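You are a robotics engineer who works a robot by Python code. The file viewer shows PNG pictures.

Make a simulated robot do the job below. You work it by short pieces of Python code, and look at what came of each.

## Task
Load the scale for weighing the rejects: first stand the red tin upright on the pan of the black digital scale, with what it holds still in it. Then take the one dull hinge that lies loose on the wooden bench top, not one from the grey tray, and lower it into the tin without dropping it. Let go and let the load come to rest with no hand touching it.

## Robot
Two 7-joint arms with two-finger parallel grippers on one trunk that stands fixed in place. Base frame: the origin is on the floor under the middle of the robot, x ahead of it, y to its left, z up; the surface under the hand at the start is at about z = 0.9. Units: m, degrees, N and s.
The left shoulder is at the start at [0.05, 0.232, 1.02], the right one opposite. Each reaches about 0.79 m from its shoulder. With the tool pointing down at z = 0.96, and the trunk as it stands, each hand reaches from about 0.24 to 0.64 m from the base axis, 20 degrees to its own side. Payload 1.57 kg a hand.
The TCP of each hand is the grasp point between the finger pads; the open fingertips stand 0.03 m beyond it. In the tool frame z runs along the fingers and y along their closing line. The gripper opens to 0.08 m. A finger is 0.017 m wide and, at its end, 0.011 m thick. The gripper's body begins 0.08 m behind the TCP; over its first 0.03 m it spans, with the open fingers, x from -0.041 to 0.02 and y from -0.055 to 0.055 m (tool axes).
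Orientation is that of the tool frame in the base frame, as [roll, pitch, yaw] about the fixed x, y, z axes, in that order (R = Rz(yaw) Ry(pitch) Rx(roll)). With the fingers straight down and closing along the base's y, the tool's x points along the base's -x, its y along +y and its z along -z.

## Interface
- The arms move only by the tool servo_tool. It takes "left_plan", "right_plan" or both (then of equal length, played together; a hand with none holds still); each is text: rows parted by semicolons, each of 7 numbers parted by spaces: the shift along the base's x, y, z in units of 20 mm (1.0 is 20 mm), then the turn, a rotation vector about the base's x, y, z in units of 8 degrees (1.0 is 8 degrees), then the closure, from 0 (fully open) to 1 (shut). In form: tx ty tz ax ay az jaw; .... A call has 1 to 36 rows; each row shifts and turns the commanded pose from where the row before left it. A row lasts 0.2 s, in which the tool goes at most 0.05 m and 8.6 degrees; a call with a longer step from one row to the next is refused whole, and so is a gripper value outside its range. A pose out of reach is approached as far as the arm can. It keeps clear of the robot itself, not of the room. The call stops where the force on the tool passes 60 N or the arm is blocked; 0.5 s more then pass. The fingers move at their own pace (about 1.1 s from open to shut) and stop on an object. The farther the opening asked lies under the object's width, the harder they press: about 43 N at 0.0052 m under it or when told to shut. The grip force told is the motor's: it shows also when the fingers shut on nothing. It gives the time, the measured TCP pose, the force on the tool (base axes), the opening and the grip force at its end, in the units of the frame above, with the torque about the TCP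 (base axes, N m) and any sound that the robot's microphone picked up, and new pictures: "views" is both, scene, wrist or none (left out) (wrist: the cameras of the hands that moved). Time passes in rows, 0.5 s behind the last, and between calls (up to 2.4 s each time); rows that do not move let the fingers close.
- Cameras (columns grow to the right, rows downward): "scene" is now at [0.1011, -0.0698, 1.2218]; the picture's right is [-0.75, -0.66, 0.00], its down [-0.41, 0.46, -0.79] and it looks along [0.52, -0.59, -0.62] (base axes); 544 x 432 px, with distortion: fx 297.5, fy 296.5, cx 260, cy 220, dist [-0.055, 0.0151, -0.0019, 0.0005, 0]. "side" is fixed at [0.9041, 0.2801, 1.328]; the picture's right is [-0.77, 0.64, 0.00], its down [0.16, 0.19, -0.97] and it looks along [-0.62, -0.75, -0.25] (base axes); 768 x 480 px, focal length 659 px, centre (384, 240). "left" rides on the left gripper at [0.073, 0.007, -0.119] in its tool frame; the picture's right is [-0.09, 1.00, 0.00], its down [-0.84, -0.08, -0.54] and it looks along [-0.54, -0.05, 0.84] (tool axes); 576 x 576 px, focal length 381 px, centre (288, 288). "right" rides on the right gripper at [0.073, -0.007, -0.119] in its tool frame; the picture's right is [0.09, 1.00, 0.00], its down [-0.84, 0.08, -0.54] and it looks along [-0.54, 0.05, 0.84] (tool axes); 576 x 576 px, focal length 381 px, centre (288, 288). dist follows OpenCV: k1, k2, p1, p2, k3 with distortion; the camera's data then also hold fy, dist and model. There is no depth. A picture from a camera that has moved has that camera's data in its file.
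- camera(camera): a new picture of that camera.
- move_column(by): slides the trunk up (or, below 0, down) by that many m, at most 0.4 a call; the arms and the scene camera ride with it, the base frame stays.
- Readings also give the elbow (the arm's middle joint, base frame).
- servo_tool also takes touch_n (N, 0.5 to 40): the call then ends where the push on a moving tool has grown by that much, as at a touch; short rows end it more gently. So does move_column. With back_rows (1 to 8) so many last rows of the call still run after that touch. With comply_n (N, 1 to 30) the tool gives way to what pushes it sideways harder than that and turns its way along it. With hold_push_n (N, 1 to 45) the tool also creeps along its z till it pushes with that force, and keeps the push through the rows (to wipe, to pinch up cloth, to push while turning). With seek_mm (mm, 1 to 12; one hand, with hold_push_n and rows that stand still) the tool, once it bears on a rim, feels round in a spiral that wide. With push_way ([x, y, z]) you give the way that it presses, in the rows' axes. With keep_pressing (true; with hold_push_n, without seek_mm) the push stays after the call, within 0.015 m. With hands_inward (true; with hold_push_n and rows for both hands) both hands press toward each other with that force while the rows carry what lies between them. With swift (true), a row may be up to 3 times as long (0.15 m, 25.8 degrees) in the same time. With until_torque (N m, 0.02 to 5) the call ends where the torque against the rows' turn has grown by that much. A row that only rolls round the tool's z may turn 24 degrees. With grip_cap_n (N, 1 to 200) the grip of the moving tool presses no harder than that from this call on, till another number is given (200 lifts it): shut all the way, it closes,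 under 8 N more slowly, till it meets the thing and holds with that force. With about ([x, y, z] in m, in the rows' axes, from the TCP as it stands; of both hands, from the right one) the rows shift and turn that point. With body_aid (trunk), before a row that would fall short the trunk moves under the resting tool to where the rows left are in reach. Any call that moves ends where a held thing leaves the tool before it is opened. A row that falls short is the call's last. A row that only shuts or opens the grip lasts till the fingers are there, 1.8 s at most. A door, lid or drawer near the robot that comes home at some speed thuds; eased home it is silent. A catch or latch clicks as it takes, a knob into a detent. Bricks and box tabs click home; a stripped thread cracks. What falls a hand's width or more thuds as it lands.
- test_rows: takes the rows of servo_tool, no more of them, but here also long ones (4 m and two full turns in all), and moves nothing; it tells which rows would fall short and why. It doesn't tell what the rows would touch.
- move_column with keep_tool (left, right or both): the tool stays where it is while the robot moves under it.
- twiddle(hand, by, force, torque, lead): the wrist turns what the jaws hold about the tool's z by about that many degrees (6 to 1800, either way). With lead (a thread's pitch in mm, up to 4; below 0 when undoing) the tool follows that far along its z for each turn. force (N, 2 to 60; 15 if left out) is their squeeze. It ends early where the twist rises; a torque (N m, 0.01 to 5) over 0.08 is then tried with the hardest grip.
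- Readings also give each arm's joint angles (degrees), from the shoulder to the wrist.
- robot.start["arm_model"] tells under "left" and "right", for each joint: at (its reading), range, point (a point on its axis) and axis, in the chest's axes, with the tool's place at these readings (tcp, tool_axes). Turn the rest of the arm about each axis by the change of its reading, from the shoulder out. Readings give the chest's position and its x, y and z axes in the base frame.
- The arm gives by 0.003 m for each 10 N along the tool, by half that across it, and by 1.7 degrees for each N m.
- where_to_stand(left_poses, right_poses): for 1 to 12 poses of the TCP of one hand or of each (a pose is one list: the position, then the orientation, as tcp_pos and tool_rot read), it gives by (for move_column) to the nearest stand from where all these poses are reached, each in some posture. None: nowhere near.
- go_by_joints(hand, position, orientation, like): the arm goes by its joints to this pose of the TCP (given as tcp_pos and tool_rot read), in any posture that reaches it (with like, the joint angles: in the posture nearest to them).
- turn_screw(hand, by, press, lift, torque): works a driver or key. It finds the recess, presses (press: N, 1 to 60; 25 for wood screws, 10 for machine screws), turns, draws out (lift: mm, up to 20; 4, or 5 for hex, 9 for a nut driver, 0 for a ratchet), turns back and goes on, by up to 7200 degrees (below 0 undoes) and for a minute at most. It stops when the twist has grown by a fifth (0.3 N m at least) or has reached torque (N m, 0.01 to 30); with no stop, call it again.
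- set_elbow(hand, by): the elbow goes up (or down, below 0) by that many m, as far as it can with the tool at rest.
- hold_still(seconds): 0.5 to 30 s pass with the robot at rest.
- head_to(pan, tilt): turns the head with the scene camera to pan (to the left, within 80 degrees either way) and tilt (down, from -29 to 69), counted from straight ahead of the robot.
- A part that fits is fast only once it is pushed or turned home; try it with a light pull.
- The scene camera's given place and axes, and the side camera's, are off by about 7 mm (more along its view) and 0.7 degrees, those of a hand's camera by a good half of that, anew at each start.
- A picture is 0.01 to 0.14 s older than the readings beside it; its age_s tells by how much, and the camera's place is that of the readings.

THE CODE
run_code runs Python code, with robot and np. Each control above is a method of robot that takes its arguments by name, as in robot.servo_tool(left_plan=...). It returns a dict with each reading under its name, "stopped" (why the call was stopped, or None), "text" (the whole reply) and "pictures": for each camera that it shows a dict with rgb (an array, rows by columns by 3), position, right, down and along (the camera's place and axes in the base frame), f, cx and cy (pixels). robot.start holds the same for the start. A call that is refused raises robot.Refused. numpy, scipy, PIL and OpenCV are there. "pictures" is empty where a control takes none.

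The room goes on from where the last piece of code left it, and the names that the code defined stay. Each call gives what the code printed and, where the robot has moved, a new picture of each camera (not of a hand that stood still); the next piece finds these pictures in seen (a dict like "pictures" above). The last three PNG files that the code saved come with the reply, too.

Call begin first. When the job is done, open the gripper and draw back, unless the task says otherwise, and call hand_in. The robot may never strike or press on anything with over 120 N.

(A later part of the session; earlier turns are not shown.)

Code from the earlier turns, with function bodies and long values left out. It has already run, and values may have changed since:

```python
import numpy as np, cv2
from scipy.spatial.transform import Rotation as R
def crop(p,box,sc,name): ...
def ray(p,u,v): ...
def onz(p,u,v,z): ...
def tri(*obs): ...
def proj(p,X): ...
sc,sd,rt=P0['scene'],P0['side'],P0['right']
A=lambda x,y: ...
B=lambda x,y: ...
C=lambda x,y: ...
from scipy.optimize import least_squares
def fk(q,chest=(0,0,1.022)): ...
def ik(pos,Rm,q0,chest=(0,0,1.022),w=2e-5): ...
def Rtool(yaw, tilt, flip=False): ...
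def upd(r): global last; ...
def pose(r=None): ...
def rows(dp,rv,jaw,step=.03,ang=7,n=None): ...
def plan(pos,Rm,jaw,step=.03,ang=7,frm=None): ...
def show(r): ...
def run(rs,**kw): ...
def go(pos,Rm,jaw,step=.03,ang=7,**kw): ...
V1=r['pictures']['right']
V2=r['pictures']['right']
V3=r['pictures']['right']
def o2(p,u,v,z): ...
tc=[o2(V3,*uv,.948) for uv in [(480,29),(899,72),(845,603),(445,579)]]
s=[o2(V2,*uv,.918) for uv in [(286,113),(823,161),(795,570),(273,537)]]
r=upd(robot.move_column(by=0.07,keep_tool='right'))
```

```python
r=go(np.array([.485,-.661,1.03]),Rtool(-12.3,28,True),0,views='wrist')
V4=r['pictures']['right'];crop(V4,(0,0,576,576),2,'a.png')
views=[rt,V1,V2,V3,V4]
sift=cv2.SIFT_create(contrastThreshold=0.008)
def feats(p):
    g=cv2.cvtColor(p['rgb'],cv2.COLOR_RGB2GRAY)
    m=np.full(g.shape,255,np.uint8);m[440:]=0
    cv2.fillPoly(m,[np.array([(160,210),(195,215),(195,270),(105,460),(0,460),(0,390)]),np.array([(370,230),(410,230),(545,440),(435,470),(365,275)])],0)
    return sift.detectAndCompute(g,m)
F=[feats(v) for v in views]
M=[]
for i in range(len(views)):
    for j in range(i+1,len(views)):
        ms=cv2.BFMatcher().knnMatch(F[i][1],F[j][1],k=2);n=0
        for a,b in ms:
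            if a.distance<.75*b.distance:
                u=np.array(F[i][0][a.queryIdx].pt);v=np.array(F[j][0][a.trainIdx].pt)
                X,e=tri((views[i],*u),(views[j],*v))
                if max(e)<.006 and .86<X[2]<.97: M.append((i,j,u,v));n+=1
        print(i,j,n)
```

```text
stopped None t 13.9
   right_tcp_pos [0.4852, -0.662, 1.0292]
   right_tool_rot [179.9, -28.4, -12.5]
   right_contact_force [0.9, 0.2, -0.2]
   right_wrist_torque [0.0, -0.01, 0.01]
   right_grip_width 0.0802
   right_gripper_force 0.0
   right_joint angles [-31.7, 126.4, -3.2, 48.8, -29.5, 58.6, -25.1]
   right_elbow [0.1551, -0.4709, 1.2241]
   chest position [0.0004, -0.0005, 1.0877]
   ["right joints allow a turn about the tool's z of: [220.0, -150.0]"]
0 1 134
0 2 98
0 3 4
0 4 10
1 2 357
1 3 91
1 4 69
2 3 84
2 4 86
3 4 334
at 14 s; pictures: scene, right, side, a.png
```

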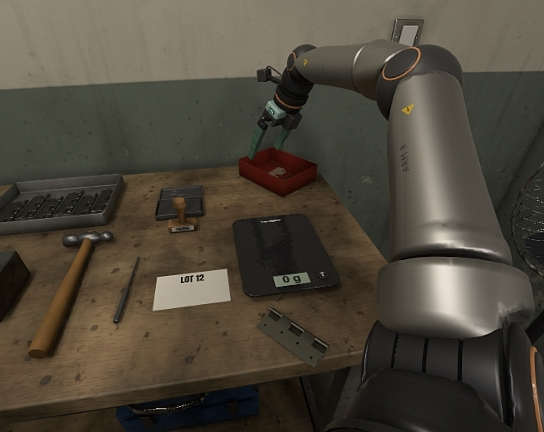

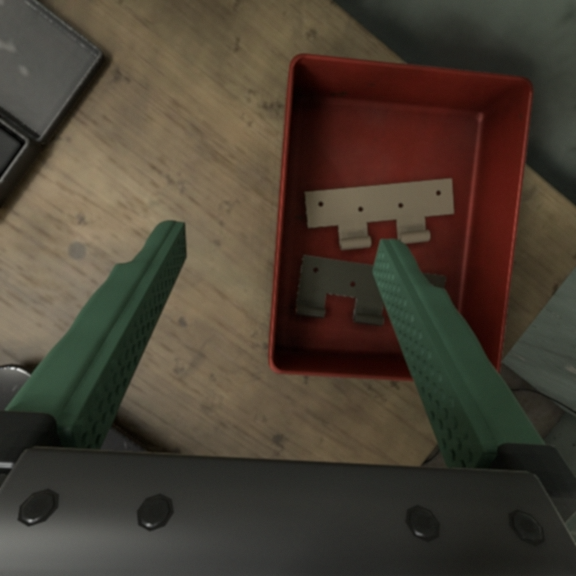

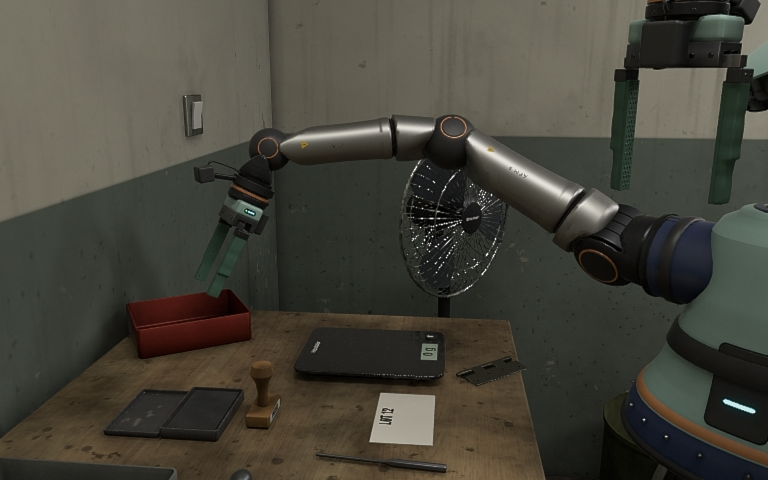

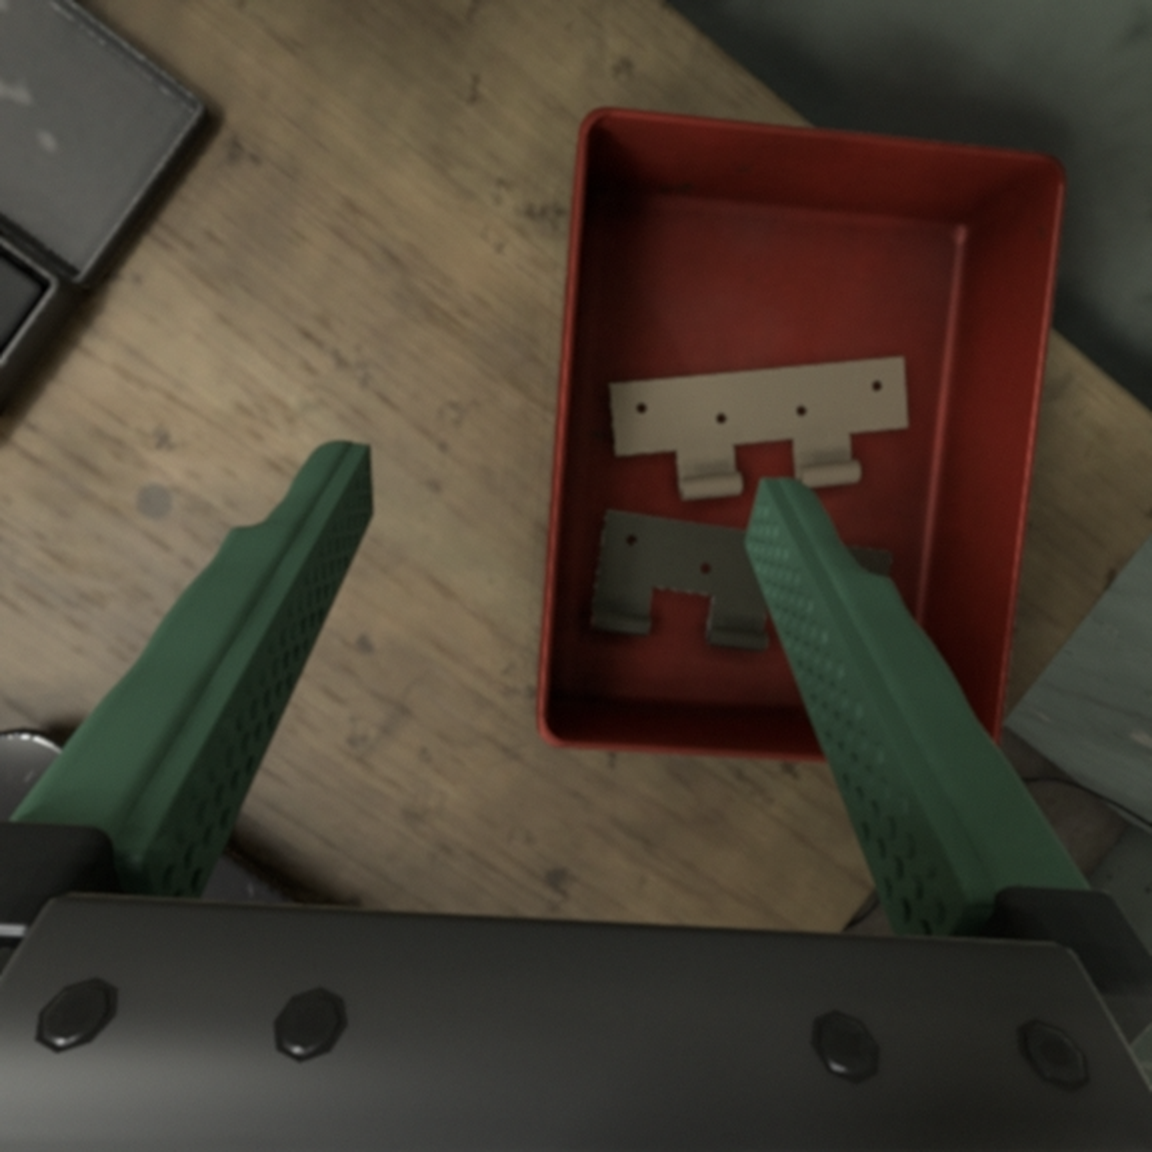

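```python
def corr(p,x):
    Cm=np.array([p['right'],p['down'],p['along']]).T
    C2=Cm@R.from_rotvec(x[3:6]).as_matrix()
    q=dict(p);q['position']=p['position']+Cm@x[:3];q['right'],q['down'],q['along']=C2.T
    return q
Mi=np.array([m[0] for m in M]);Mj=np.array([m[1] for m in M]);U=np.array([m[2] for m in M]);W=np.array([m[3] for m in M])
def plane_pts(vs,idx,uv,z):
    P=np.array([v['position'] for v in vs])[idx];Rr=np.array([v['right'] for v in vs])[idx];D=np.array([v['down'] for v in vs])[idx];Al=np.array([v['along'] for v in vs])[idx]
    d=Al+Rr*((uv[:,:1]+.5-288)/380.7)+D*((uv[:,1:]+.5-288)/380.7)
    return P+d*((z-P[:,2:])/d[:,2:])
def res(x):
    vs=[corr(v,x) for v in views]
    e=(plane_pts(vs,Mi,U,x[6])-plane_pts(vs,Mj,W,x[6]))[:,:2].ravel()
    return np.r_[e/.001,x[:3]/.004,x[3:6]/.007]
s=least_squares(res,np.r_[np.zeros(6),.9],loss='cauchy',x_scale=.01)
XC=s.x;print(XC[:3],np.degrees(XC[3:6]),XC[6],np.median(np.abs(s.fun)))
c=lambda p:corr(p,XC)
c3,c4=c(V3),c(V4)
for a,b in [((480,29),(585,104)),((899,72),(1068,157)),((445,579),(537,743)),((548,305),(641,408)),((757,286),(876,385)),((541,423),(631,540))]:
    print(tri((c3,a[0]/2,a[1]/2),(c4,b[0]/2,b[1]/2)))
print('card',tri((c(V1),153,133),(c(V2),328/2,79/2),(c(rt),294,221)),tri((c(V1),239,139),(c(V2),512/2,96/2),(c(rt),245,258)))
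print('disp',tri((c(V1),143,218),(c(V2),308/2,254/2),(c(rt),246,172)))
# fingertips check
p_,r_=pose()
for y in(-.04,.04):
  for xx in (-.0085,.0085): print(proj(V4,p_+r_@[xx,y,.03]),proj(c4,p_+r_@[xx,y,.03]))
```

```text
[ 0.0024 -0.0041  0.0078] [-0.0662  0.3894  0.2098] 0.893809598984965 0.47218428242656874
(array([ 0.6094, -0.6891,  0.9384]), [0.0003, 0.0003])
(array([ 0.5775, -0.8238,  0.9429]), [0.0, 0.0])
(array([ 0.4323, -0.6501,  0.9435]), [0.0003, 0.0003])
(array([ 0.5292, -0.7   ,  0.8986]), [0.0002, 0.0002])
(array([ 0.5263, -0.7832,  0.8967]), [0.0002, 0.0002])
(array([ 0.4848, -0.6908,  0.8968]), [0.0002, 0.0002])
card (array([ 0.3305, -0.3171,  0.8941]), [0.0008, 0.0008, 0.0003]) (array([ 0.3854, -0.3702,  0.8905]), [0.0009, 0.0002, 0.0008])
disp (array([ 0.2755, -0.3712,  0.9124]), [0.0007, 0.0005, 0.0003])
[198.4125 255.1096] [185.5773 263.0818]
[196.9801 219.2792] [183.3115 225.8268]
[376.1669 269.6278] [372.1    277.4769]
[384.7628 235.4615] [380.9019 242.1267]
at 14 s; pictures: none, as the robot has not moved
```

```python
a=o2(c4,547,700,.942);b=o2(c4,584,150,.942)
d=(b-a)/np.linalg.norm(b-a);print(a,b,np.degrees(np.arctan2(d[1],d[0])))
tc=[o2(c4,*uv,.942) for uv in [(582,104),(1069,156),(996,766),(536,744)]]
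print(tc,np.mean(tc,0))
mid=a+d*((np.mean(tc,0)-a)@d);print(mid)
G=mid-d*.018;G[2]=.940;print(G)
YG=np.degrees(np.arctan2(d[1],d[0]));RG=Rtool(YG,28,True)
rs=plan(G+[0,0,.045],RG,.6,step=.015)+rows([0,0,0],[0,0,0],.6,n=3)
r=run(rs,views='wrist');crop(r['pictures']['right'],(0,0,576,576),2,'a.png')
```

```text
[ 0.444  -0.6545  0.942 ] [ 0.5959 -0.6868  0.942 ] -12.002015882726209
[array([ 0.6081, -0.6879,  0.942 ]), array([ 0.578 , -0.8248,  0.942 ]), array([ 0.403 , -0.7866,  0.942 ]), array([ 0.4315, -0.6494,  0.942 ])] [ 0.5052 -0.7372  0.942 ]
[ 0.5193 -0.6705  0.942 ]
[ 0.5017 -0.6668  0.94  ]
stopped None t 15.4
   right_tcp_pos [0.5026, -0.6671, 0.9851]
   right_tool_rot [179.9, -27.7, -11.9]
   right_contact_force [-0.1, -0.6, 0.4]
   right_mean force [0.1, -0.11, 0.11]
   right_wrist_torque [-0.04, 0.02, 0.03]
   right_grip_width 0.0321
   right_gripper_force 0.0
   right_joint angles [-43.6, 125.4, 2.7, 43.3, -26.3, 56.4, -28.2]
   right_elbow [0.1832, -0.4747, 1.2006]
   chest position [0.0005, -0.0005, 1.0877]
   ["right joints allow a turn about the tool's z of: [220.0, -150.0]"]
at 15 s; pictures: scene, right, side, a.png
```

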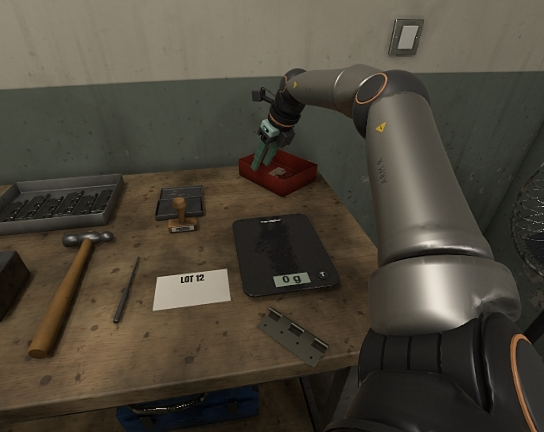

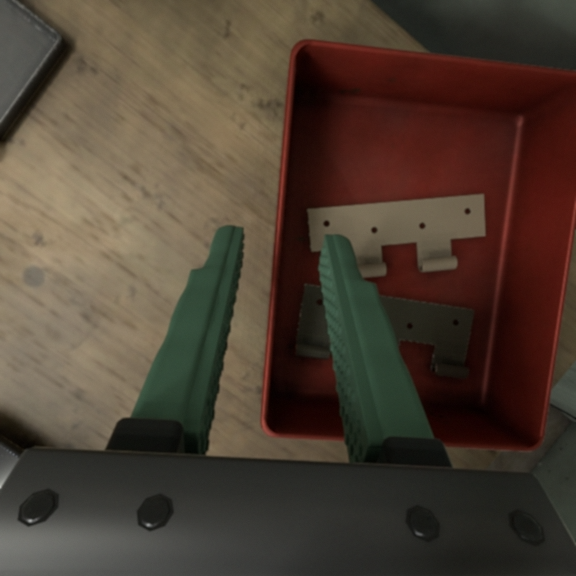

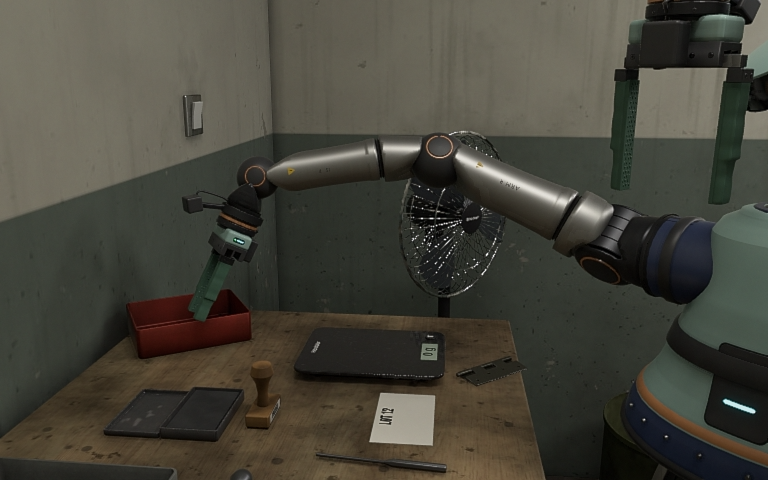

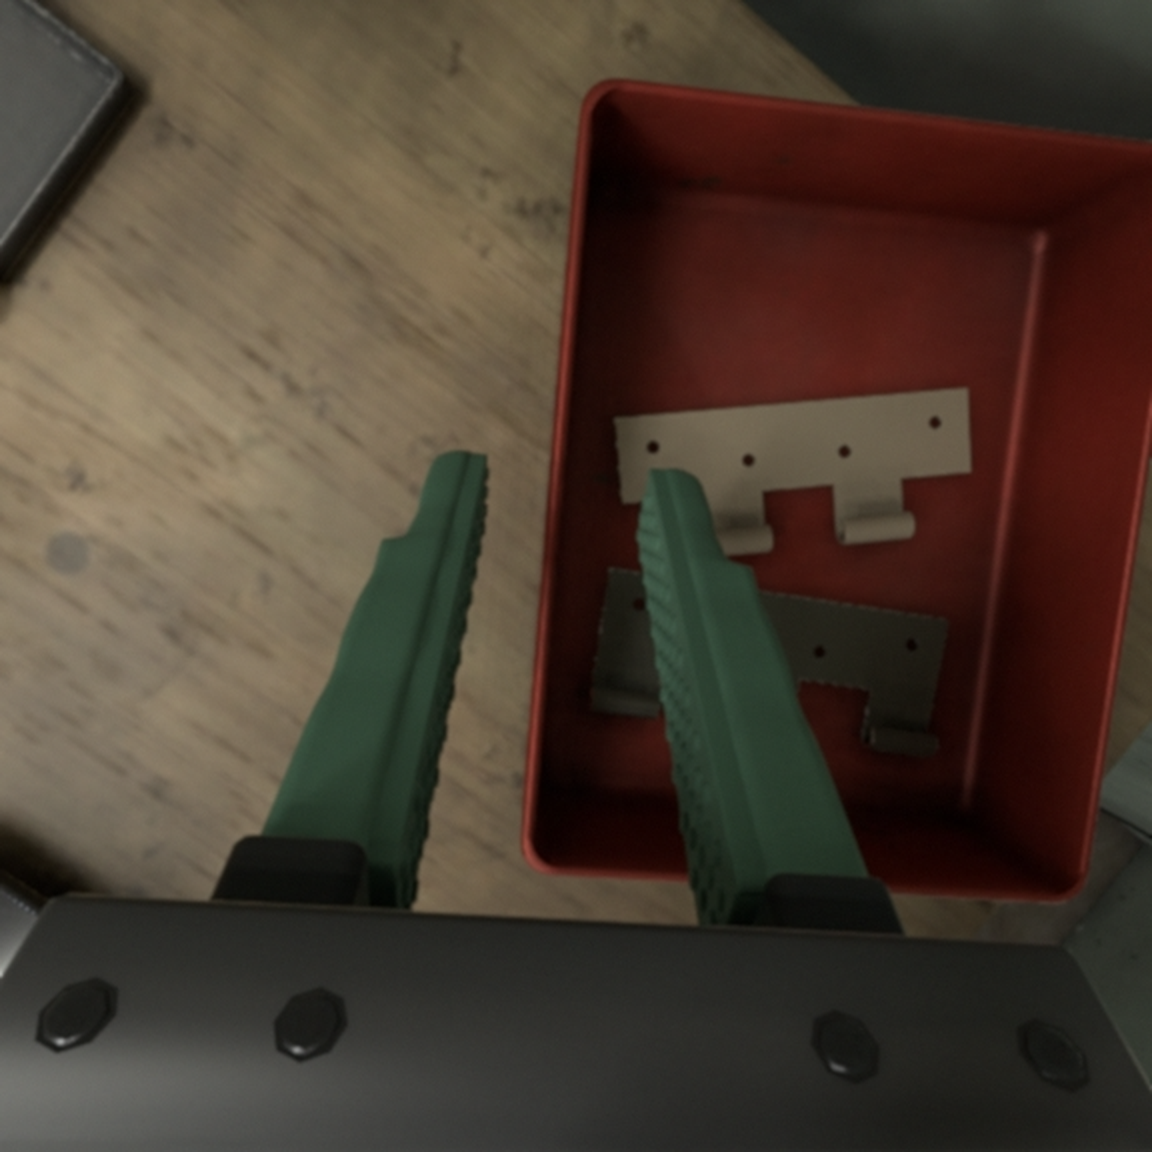

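```python
nrm=np.array([-d[1],d[0],0])
G2=G+nrm*.0012
rs=plan(G2,RG,.6,step=.01)
r=run(rs,views='wrist',touch_n=4);crop(r['pictures']['right'],(0,0,576,576),2,'a.png')
```

```text
stopped None t 17.7
   right_tcp_pos [0.4991, -0.6655, 0.9401]
   right_tool_rot [179.9, -28.0, -11.9]
   right_contact_force [-0.3, -0.2, 0.6]
   right_wrist_torque [0.02, -0.01, 0.0]
   right_grip_width 0.0321
   right_gripper_force 0.1
   right_joint angles [-45.7, 122.9, 2.7, 48.6, -26.7, 49.1, -28.2]
   right_elbow [0.1773, -0.4783, 1.1858]
   chest position [0.0007, -0.0005, 1.0877]
   ["right joints allow a turn about the tool's z of: [230.0, -150.0]"]
at 18 s; pictures: scene, right, side, a.png
```

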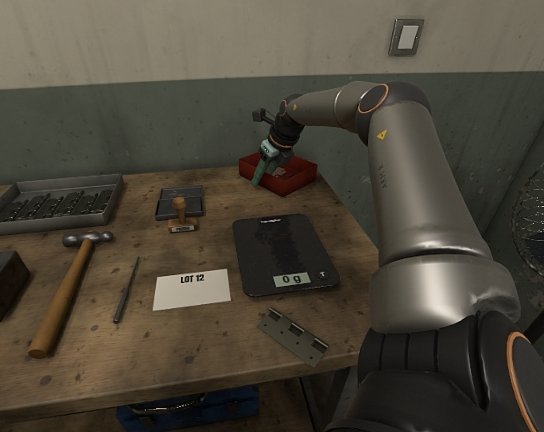

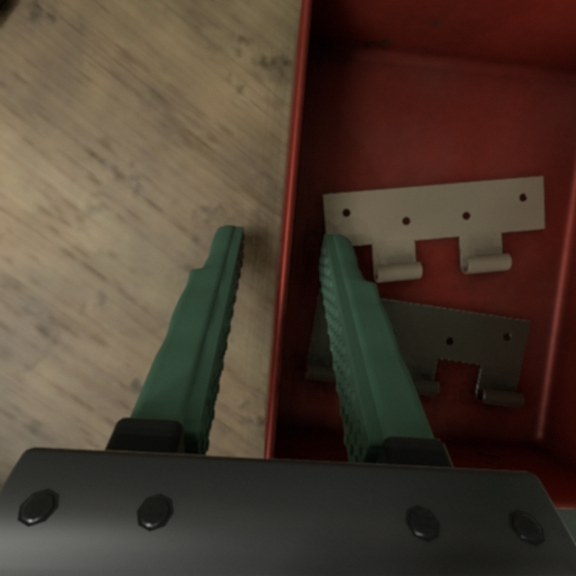

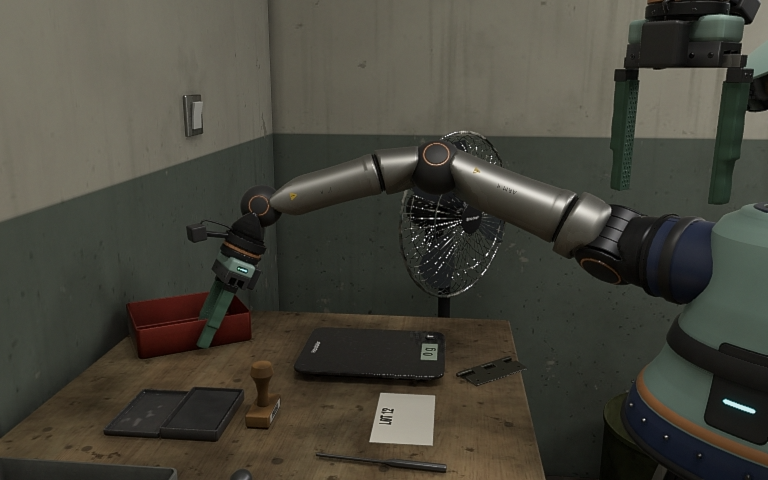

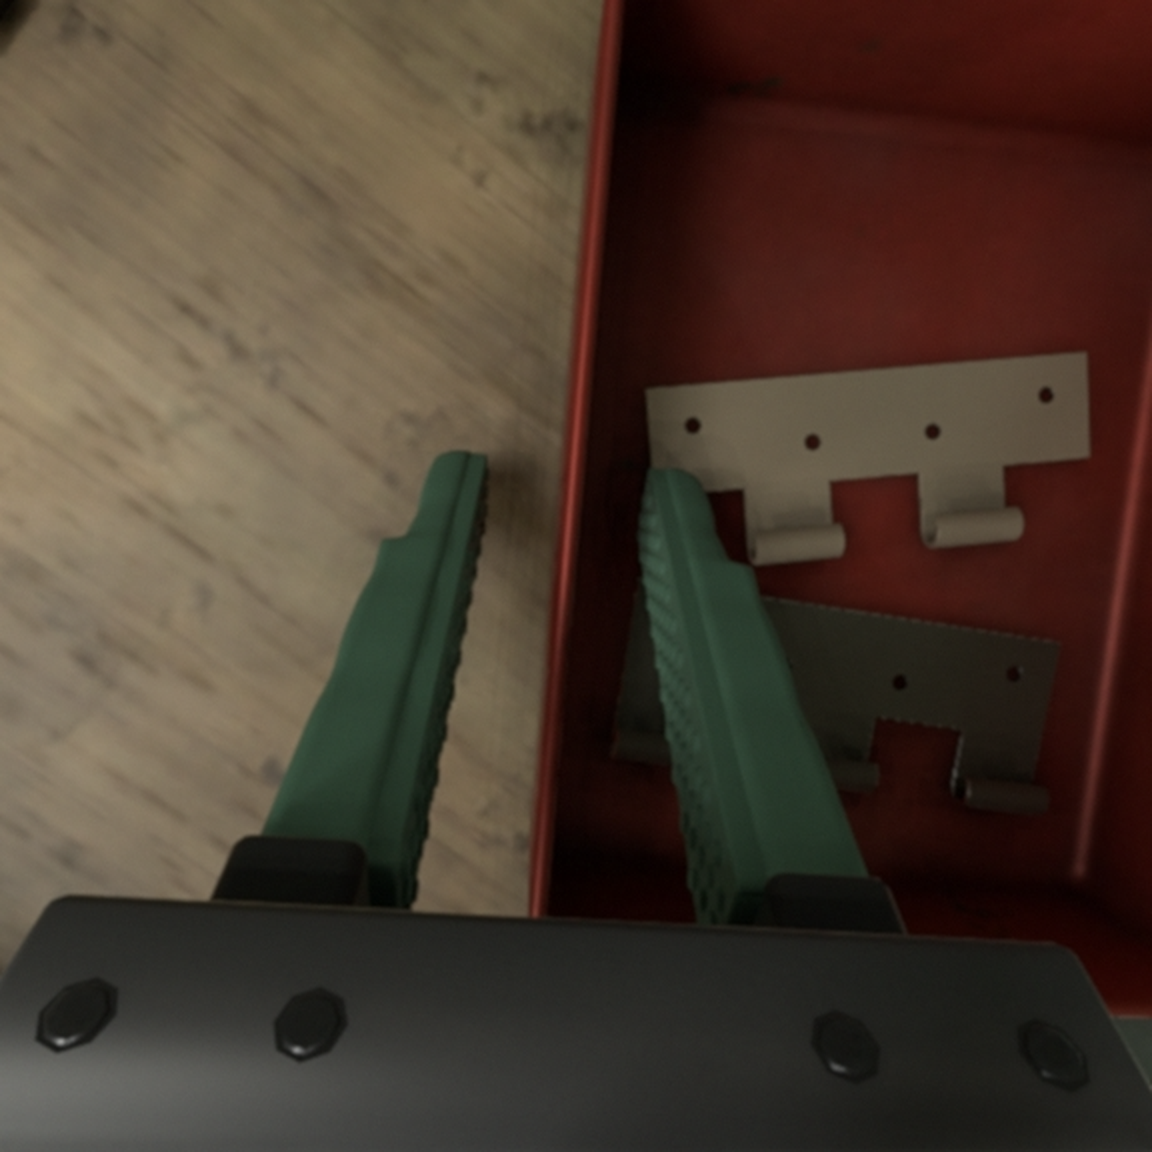

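```python
Z=[0,0,0]
r=upd(robot.hold_still(seconds=1.5));show(r)
rs=[]
for j in (.7,.8,.88,.94,1,1,1): rs+=rows(Z,Z,j,n=1)
r=run(rs,views='wrist');GV=r['pictures']['right'];GP=pose()
```

```text
stopped None t 19.2
   right_tcp_pos [0.4991, -0.6655, 0.9405]
   right_tool_rot [179.8, -28.1, -12.0]
   right_contact_force [0.7, -0.6, 0.1]
   right_mean force [0.09, 0.05, 0.2]
   right_wrist_torque [0.02, 0.0, -0.04]
   right_grip_width 0.0321
   right_gripper_force 0.0
   right_joint angles [-45.6, 123.0, 2.7, 48.6, -26.7, 49.1, -28.1]
   right_elbow [0.1773, -0.4783, 1.1858]
   chest position [0.0006, -0.0005, 1.0877]
stopped None t 20.9
   right_tcp_pos [0.4991, -0.6655, 0.9405]
   right_tool_rot [179.9, -28.1, -12.1]
   right_contact_force [0.1, -0.5, 0.6]
   right_mean force [-0.01, 0.15, 0.09]
   right_wrist_torque [0.18, 0.24, -0.07]
   right_grip_width 0.0027
   right_gripper_force 43.4
   right_joint angles [-45.6, 123.0, 2.6, 48.7, -26.7, 49.1, -28.0]
   right_elbow [0.1773, -0.4783, 1.1858]
   chest position [0.0006, -0.0005, 1.0877]
   ["right joints allow a turn about the tool's z of: [230.0, -150.0]"]
at 21 s; pictures: scene, right, side
```

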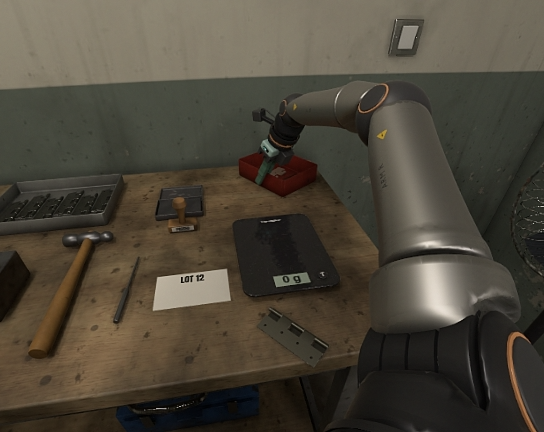

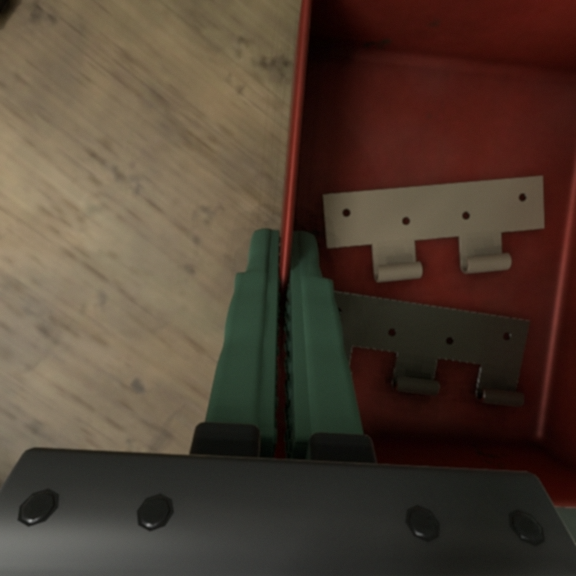

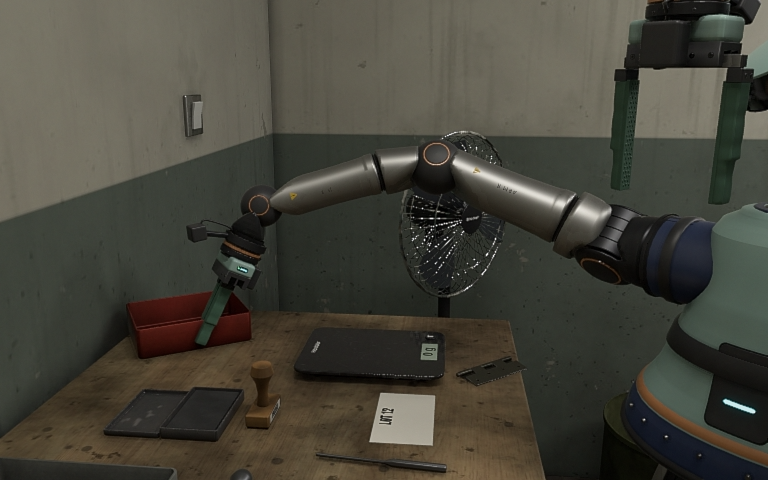

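```python
rs=rows([-.004,.004,.02],Z,1,n=6)+rows(Z,Z,1,n=4)
r=run(rs,views='wrist')
```

```text
stopped None t 23.0
   right_tcp_pos [0.4968, -0.6619, 0.9592]
   right_tool_rot [179.7, -28.2, -12.0]
   right_contact_force [-0.1, -0.2, -3.3]
   right_mean force [0.02, -0.07, -3.64]
   right_wrist_torque [0.28, -0.01, -0.01]
   right_grip_width 0.0027
   right_gripper_force 42.9
   right_joint angles [-40.3, 123.6, -0.1, 51.2, -28.4, 50.0, -26.4]
   right_elbow [0.1703, -0.4775, 1.2003]
   chest position [0.0009, -0.0009, 1.0877]
   ["right joints allow a turn about the tool's z of: [230.0, -150.0]"]
at 23 s; pictures: scene, right, side
```

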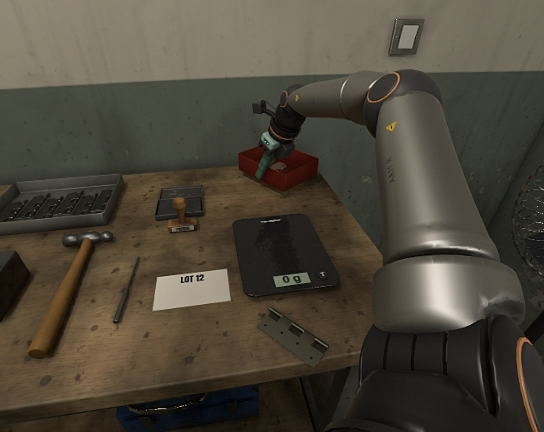

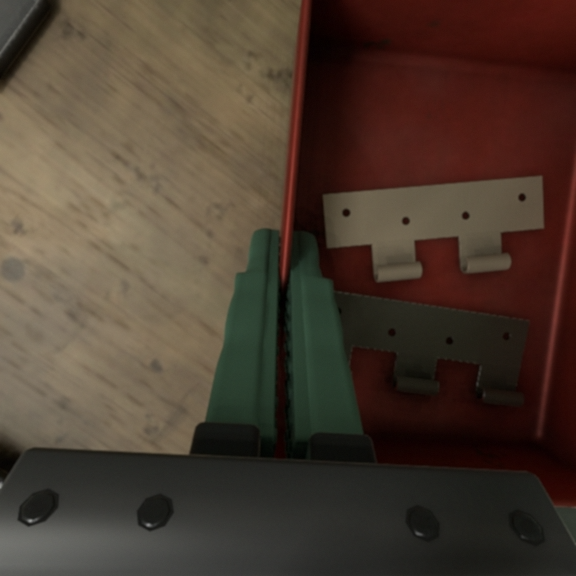

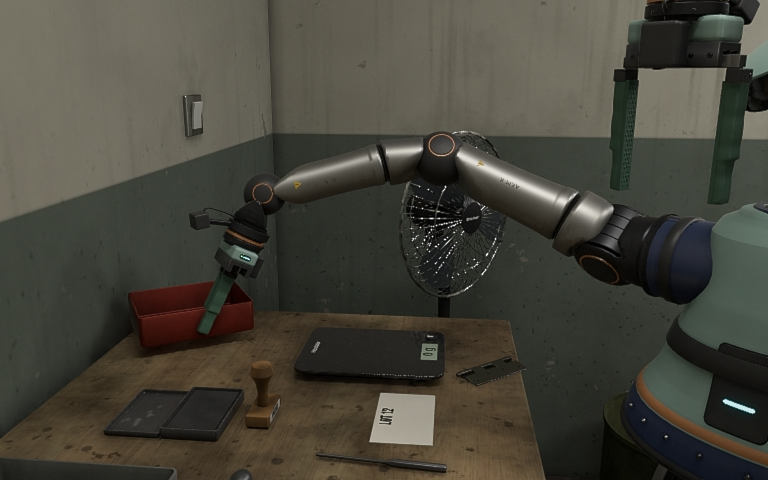

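```python
c2=c(V2);c1=c(V1);c0=c(rt)
print('disp',tri((c2,371/2,259/2),(c0,229,188)),tri((c2,302/2,408/2),(c0,201,122)),tri((c2,364/2,411/2),(c0,184,141)))
ZS=.912
s=[o2(c2,*uv,ZS) for uv in [(286,113),(823,161),(795,570),(273,537)]]
for i in range(4):
    dd=s[(i+1)%4]-s[i];print(s[i],np.linalg.norm(dd),np.degrees(np.arctan2(dd[1],dd[0])))
SC=np.mean(s,0);ax=(s[1]+s[2]-s[0]-s[3]);ax/=np.linalg.norm(ax);ay=np.array([-ax[1],ax[0],0]);print(SC,np.degrees(np.arctan2(ax[1],ax[0])))
loc=lambda X:np.array([(X-SC)@ax,(X-SC)@ay])
print('disp',[loc(o2(c2,*uv,ZS)) for uv in [(308,254),(371,259),(364,411),(302,408)]])
print('T',[loc(onz(c0,*uv,ZS)) for uv in [(172,108),(165,115),(179,101)]])
print('V1',[loc(onz(c1,*uv,ZS)) for uv in [(131,210),(250,162),(381,215),(250,351)]])
print('stamp',tri((c1,430,12),(c0,203,390)))
crop(rt,(20,50,300,310),4,'a.png')
p_,r_=pose()
r=run(plan(np.array([.465,-.63,1.015]),r_,1,step=.008),views='wrist')
```

```text
disp (array([ 0.2936, -0.3885,  0.9106]), [0.0003, 0.0003]) (array([ 0.2326, -0.4145,  0.9133]), [0.0003, 0.0003]) (array([ 0.2508, -0.4314,  0.9129]), [0.0006, 0.0006])
[ 0.306  -0.3267  0.912 ] 0.21640673977737576 -44.87715014227825
[ 0.4593 -0.4794  0.912 ] 0.16863258203733594 -133.89340406851005
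[ 0.3424 -0.601   0.912 ] 0.21997528340747557 134.782525076098
[ 0.1874 -0.4448  0.912 ] 0.167302467118083 44.89358386142442
[ 0.3238 -0.463   0.912 ] -45.04870405168795
disp [array([-0.0987,  0.0306]), array([-0.0738,  0.0306]), array([-0.0742, -0.0298]), array([-0.0991, -0.0304])]
T [array([-0.0866, -0.0551]), array([-0.0772, -0.0553]), array([-0.0959, -0.0549])]
V1 [array([-0.1102,  0.0374]), array([-0.0099,  0.0853]), array([0.1091, 0.0475]), array([-0.0013, -0.0819])]
stamp (array([ 0.545 , -0.4125,  0.9572]), [0.0012, 0.0012])
stopped None t 25.2
   right_tcp_pos [0.4654, -0.631, 1.0145]
   right_tool_rot [179.7, -28.2, -12.0]
   right_contact_force [-0.4, 1.0, -4.3]
   right_wrist_torque [0.25, -0.02, 0.0]
   right_grip_width 0.0027
   right_gripper_force 43.8
   right_joint angles [-18.3, 127.3, -13.5, 66.8, -33.8, 50.4, -19.0]
   right_elbow [0.124, -0.4684, 1.2447]
   chest position [0.0007, -0.0008, 1.0877]
   ["right joints allow a turn about the tool's z of: [220.0, -160.0]"]
at 25 s; pictures: scene, right, side, a.png
```

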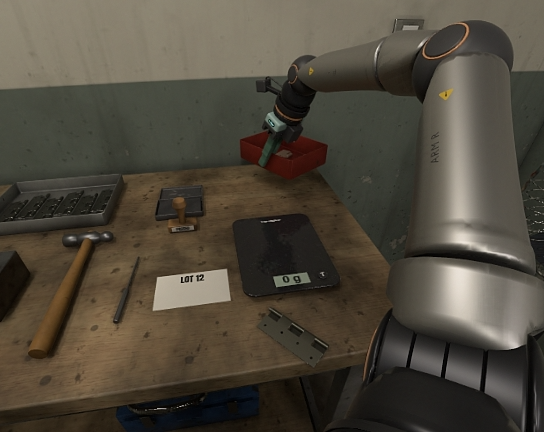

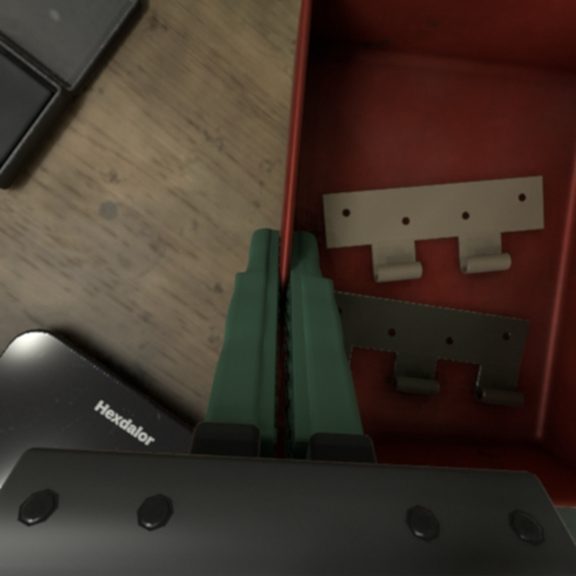

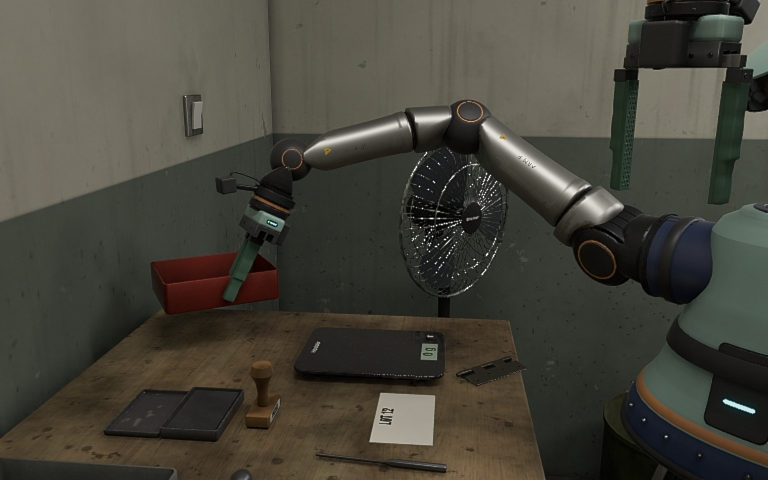

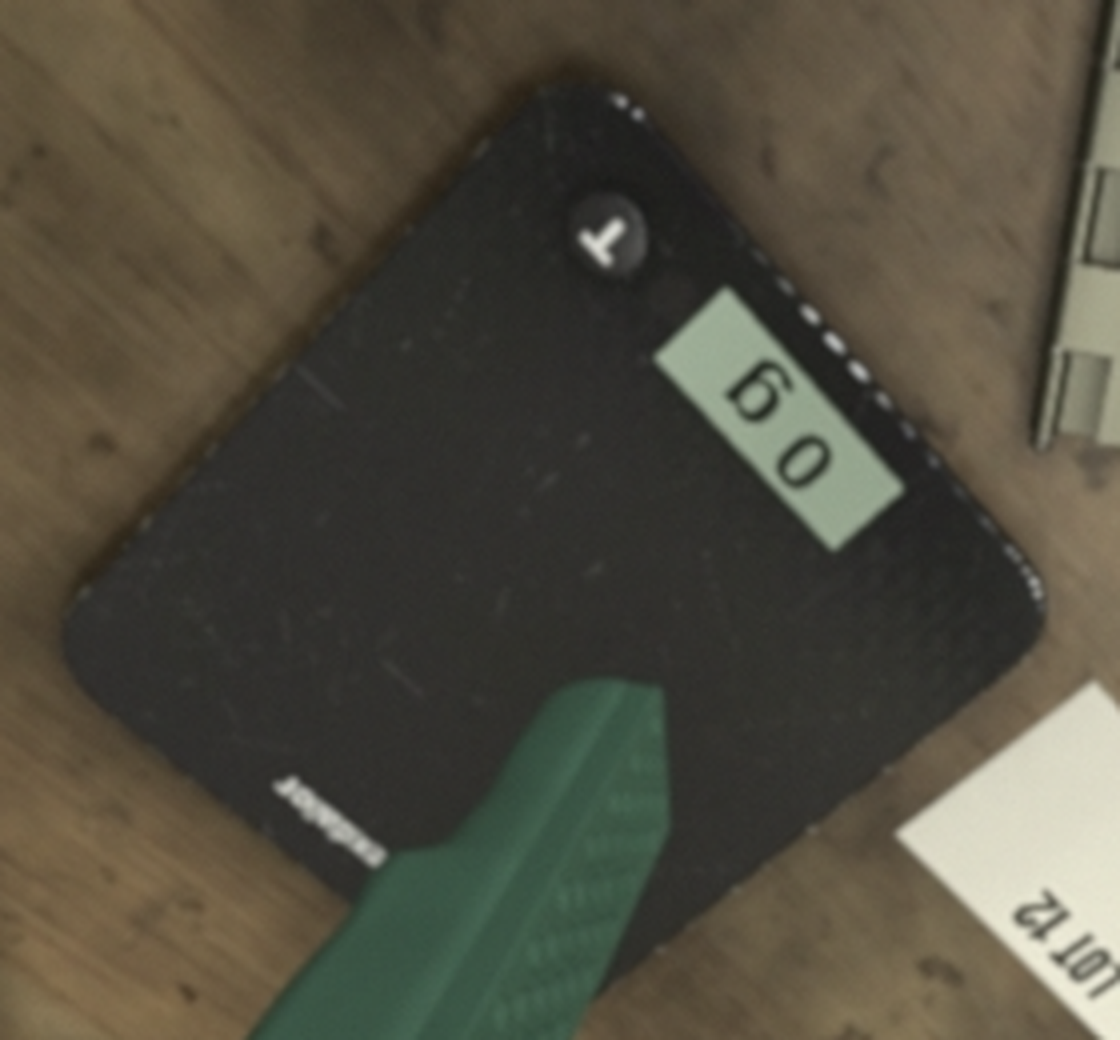

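```python
TC=np.mean(tc,0);off=TC-GP[0];offa=off@d;offn=off@nrm;print(offa,offn)
dyaw=np.degrees(np.arctan2(ax[1],ax[0]))-(-12.2)
RP=R.from_euler('z',dyaw,degrees=True).as_matrix()@GP[1]
PP=SC+ax*(.018-offa)-ay*offn;PP[2]=1.0;print(PP,dyaw)
rs=plan(PP,RP,1,step=.01,ang=2)
dn=rows([0,0,-.045],Z,1,n=3)
t=robot.test_rows(right_plan='; '.join(rs+dn))['text'];print(len(rs),t)
if 'every row' in t:
    r=run(rs+rows(Z,Z,1,n=2),views='wrist');crop(r['pictures']['right'],(0,0,576,576),2,'a.png')
```

```text
0.02082901708792249 -0.06887297091300511
[ 0.3705 -0.4123  1.    ] -32.848704051687946
24 every row is in reach
stopped None t 30.7
   right_tcp_pos [0.3706, -0.4136, 1.0026]
   right_tool_rot [-179.9, -28.1, -44.8]
   right_contact_force [-0.3, -0.1, -3.6]
   right_mean force [0.14, 0.0, -4.01]
   right_wrist_torque [0.22, -0.19, 0.04]
   right_grip_width 0.0027
   right_gripper_force 43.5
   right_joint angles [2.0, 146.8, -10.1, 128.0, -75.5, 46.2, 82.4]
   right_elbow [0.0636, -0.3968, 1.3363]
   chest position [-0.0005, 0.0, 1.0894]
   ["right joints allow a turn about the tool's z of: [90.0, -250.0]"]
at 31 s; pictures: scene, right, side, a.png
```

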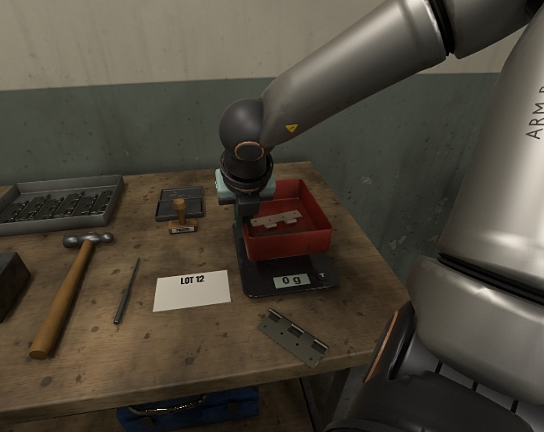

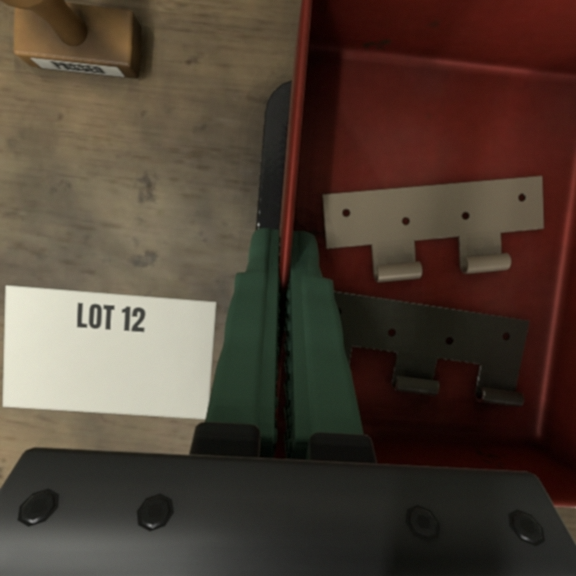

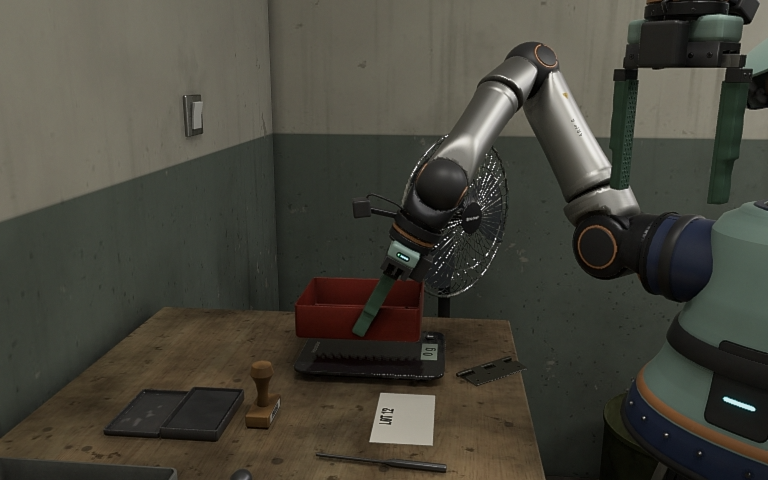

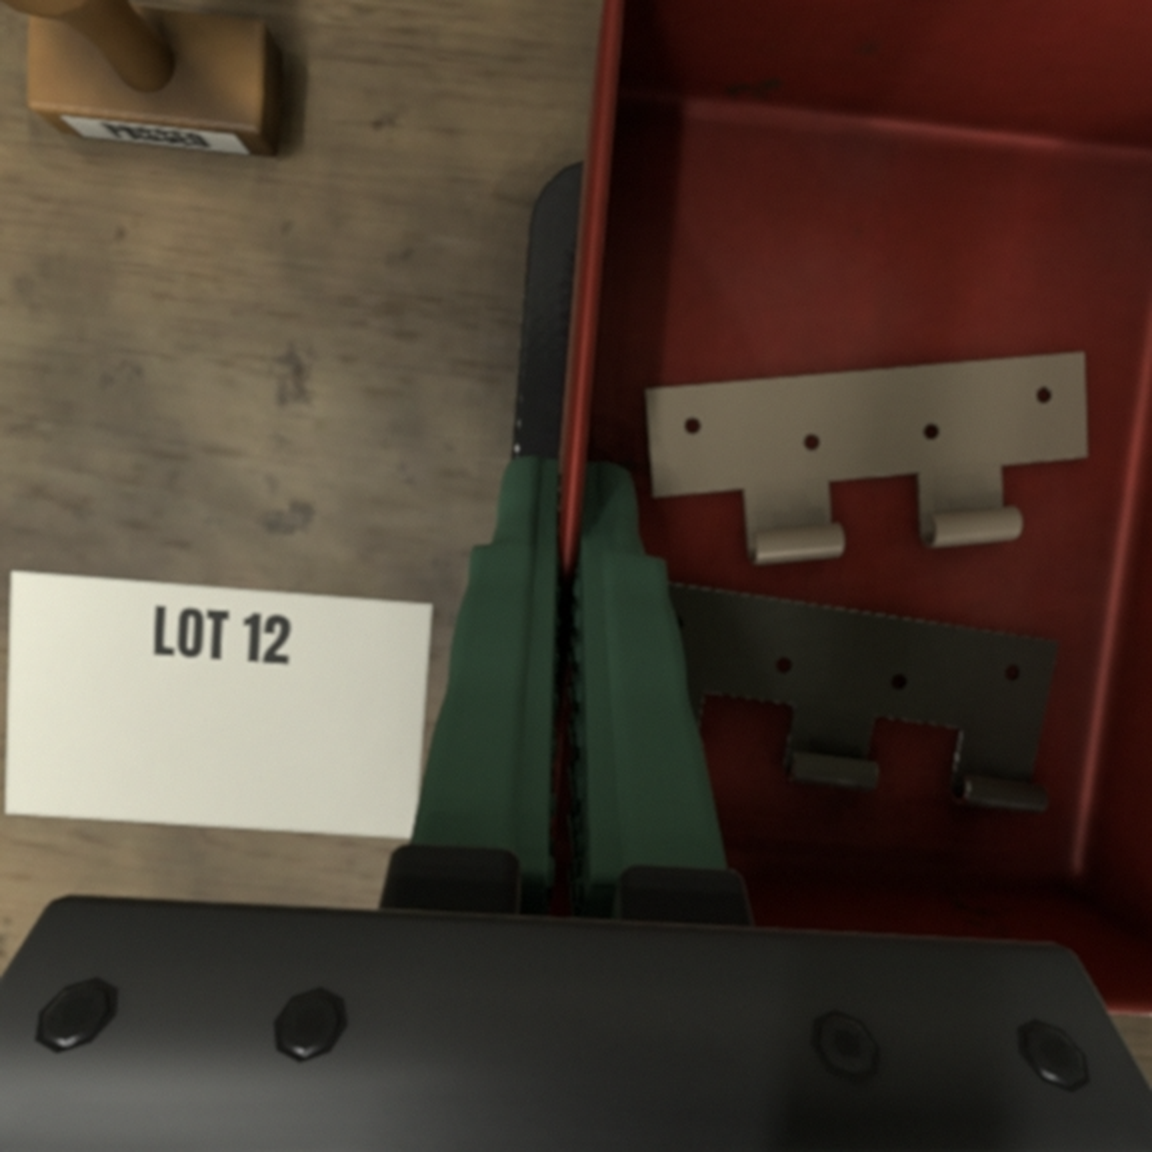

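```python
p_,r_=pose()
r=run(plan([PP[0],PP[1],.9655],RP,1,step=.007)+rows(Z,Z,1,n=3),views='both')
print(r['pictures'].keys())
sdp=robot.camera(camera='side')['pictures']['side']
crop(sdp,(280,290,470,400),5,'a.png')
crop(r['pictures']['scene'],(210,170,370,320),6,'b.png')
```

```text
stopped None t 32.5
   right_tcp_pos [0.3693, -0.4099, 0.9637]
   right_tool_rot [-179.8, -28.1, -44.8]
   right_contact_force [0.0, 0.2, -3.6]
   right_mean force [0.2, -0.24, -3.68]
   right_wrist_torque [0.22, -0.12, -0.01]
   right_grip_width 0.0027
   right_gripper_force 43.2
   right_joint angles [-1.8, 136.2, -7.7, 130.6, -90.1, 51.7, 92.9]
   right_elbow [0.0765, -0.4398, 1.3013]
   chest position [-0.0004, 0.0002, 1.0891]
   ["right joints allow a turn about the tool's z of: [80.0, -260.0]"]
dict_keys(['scene', 'right'])
at 33 s; pictures: scene, right, side, a.png, b.png
```

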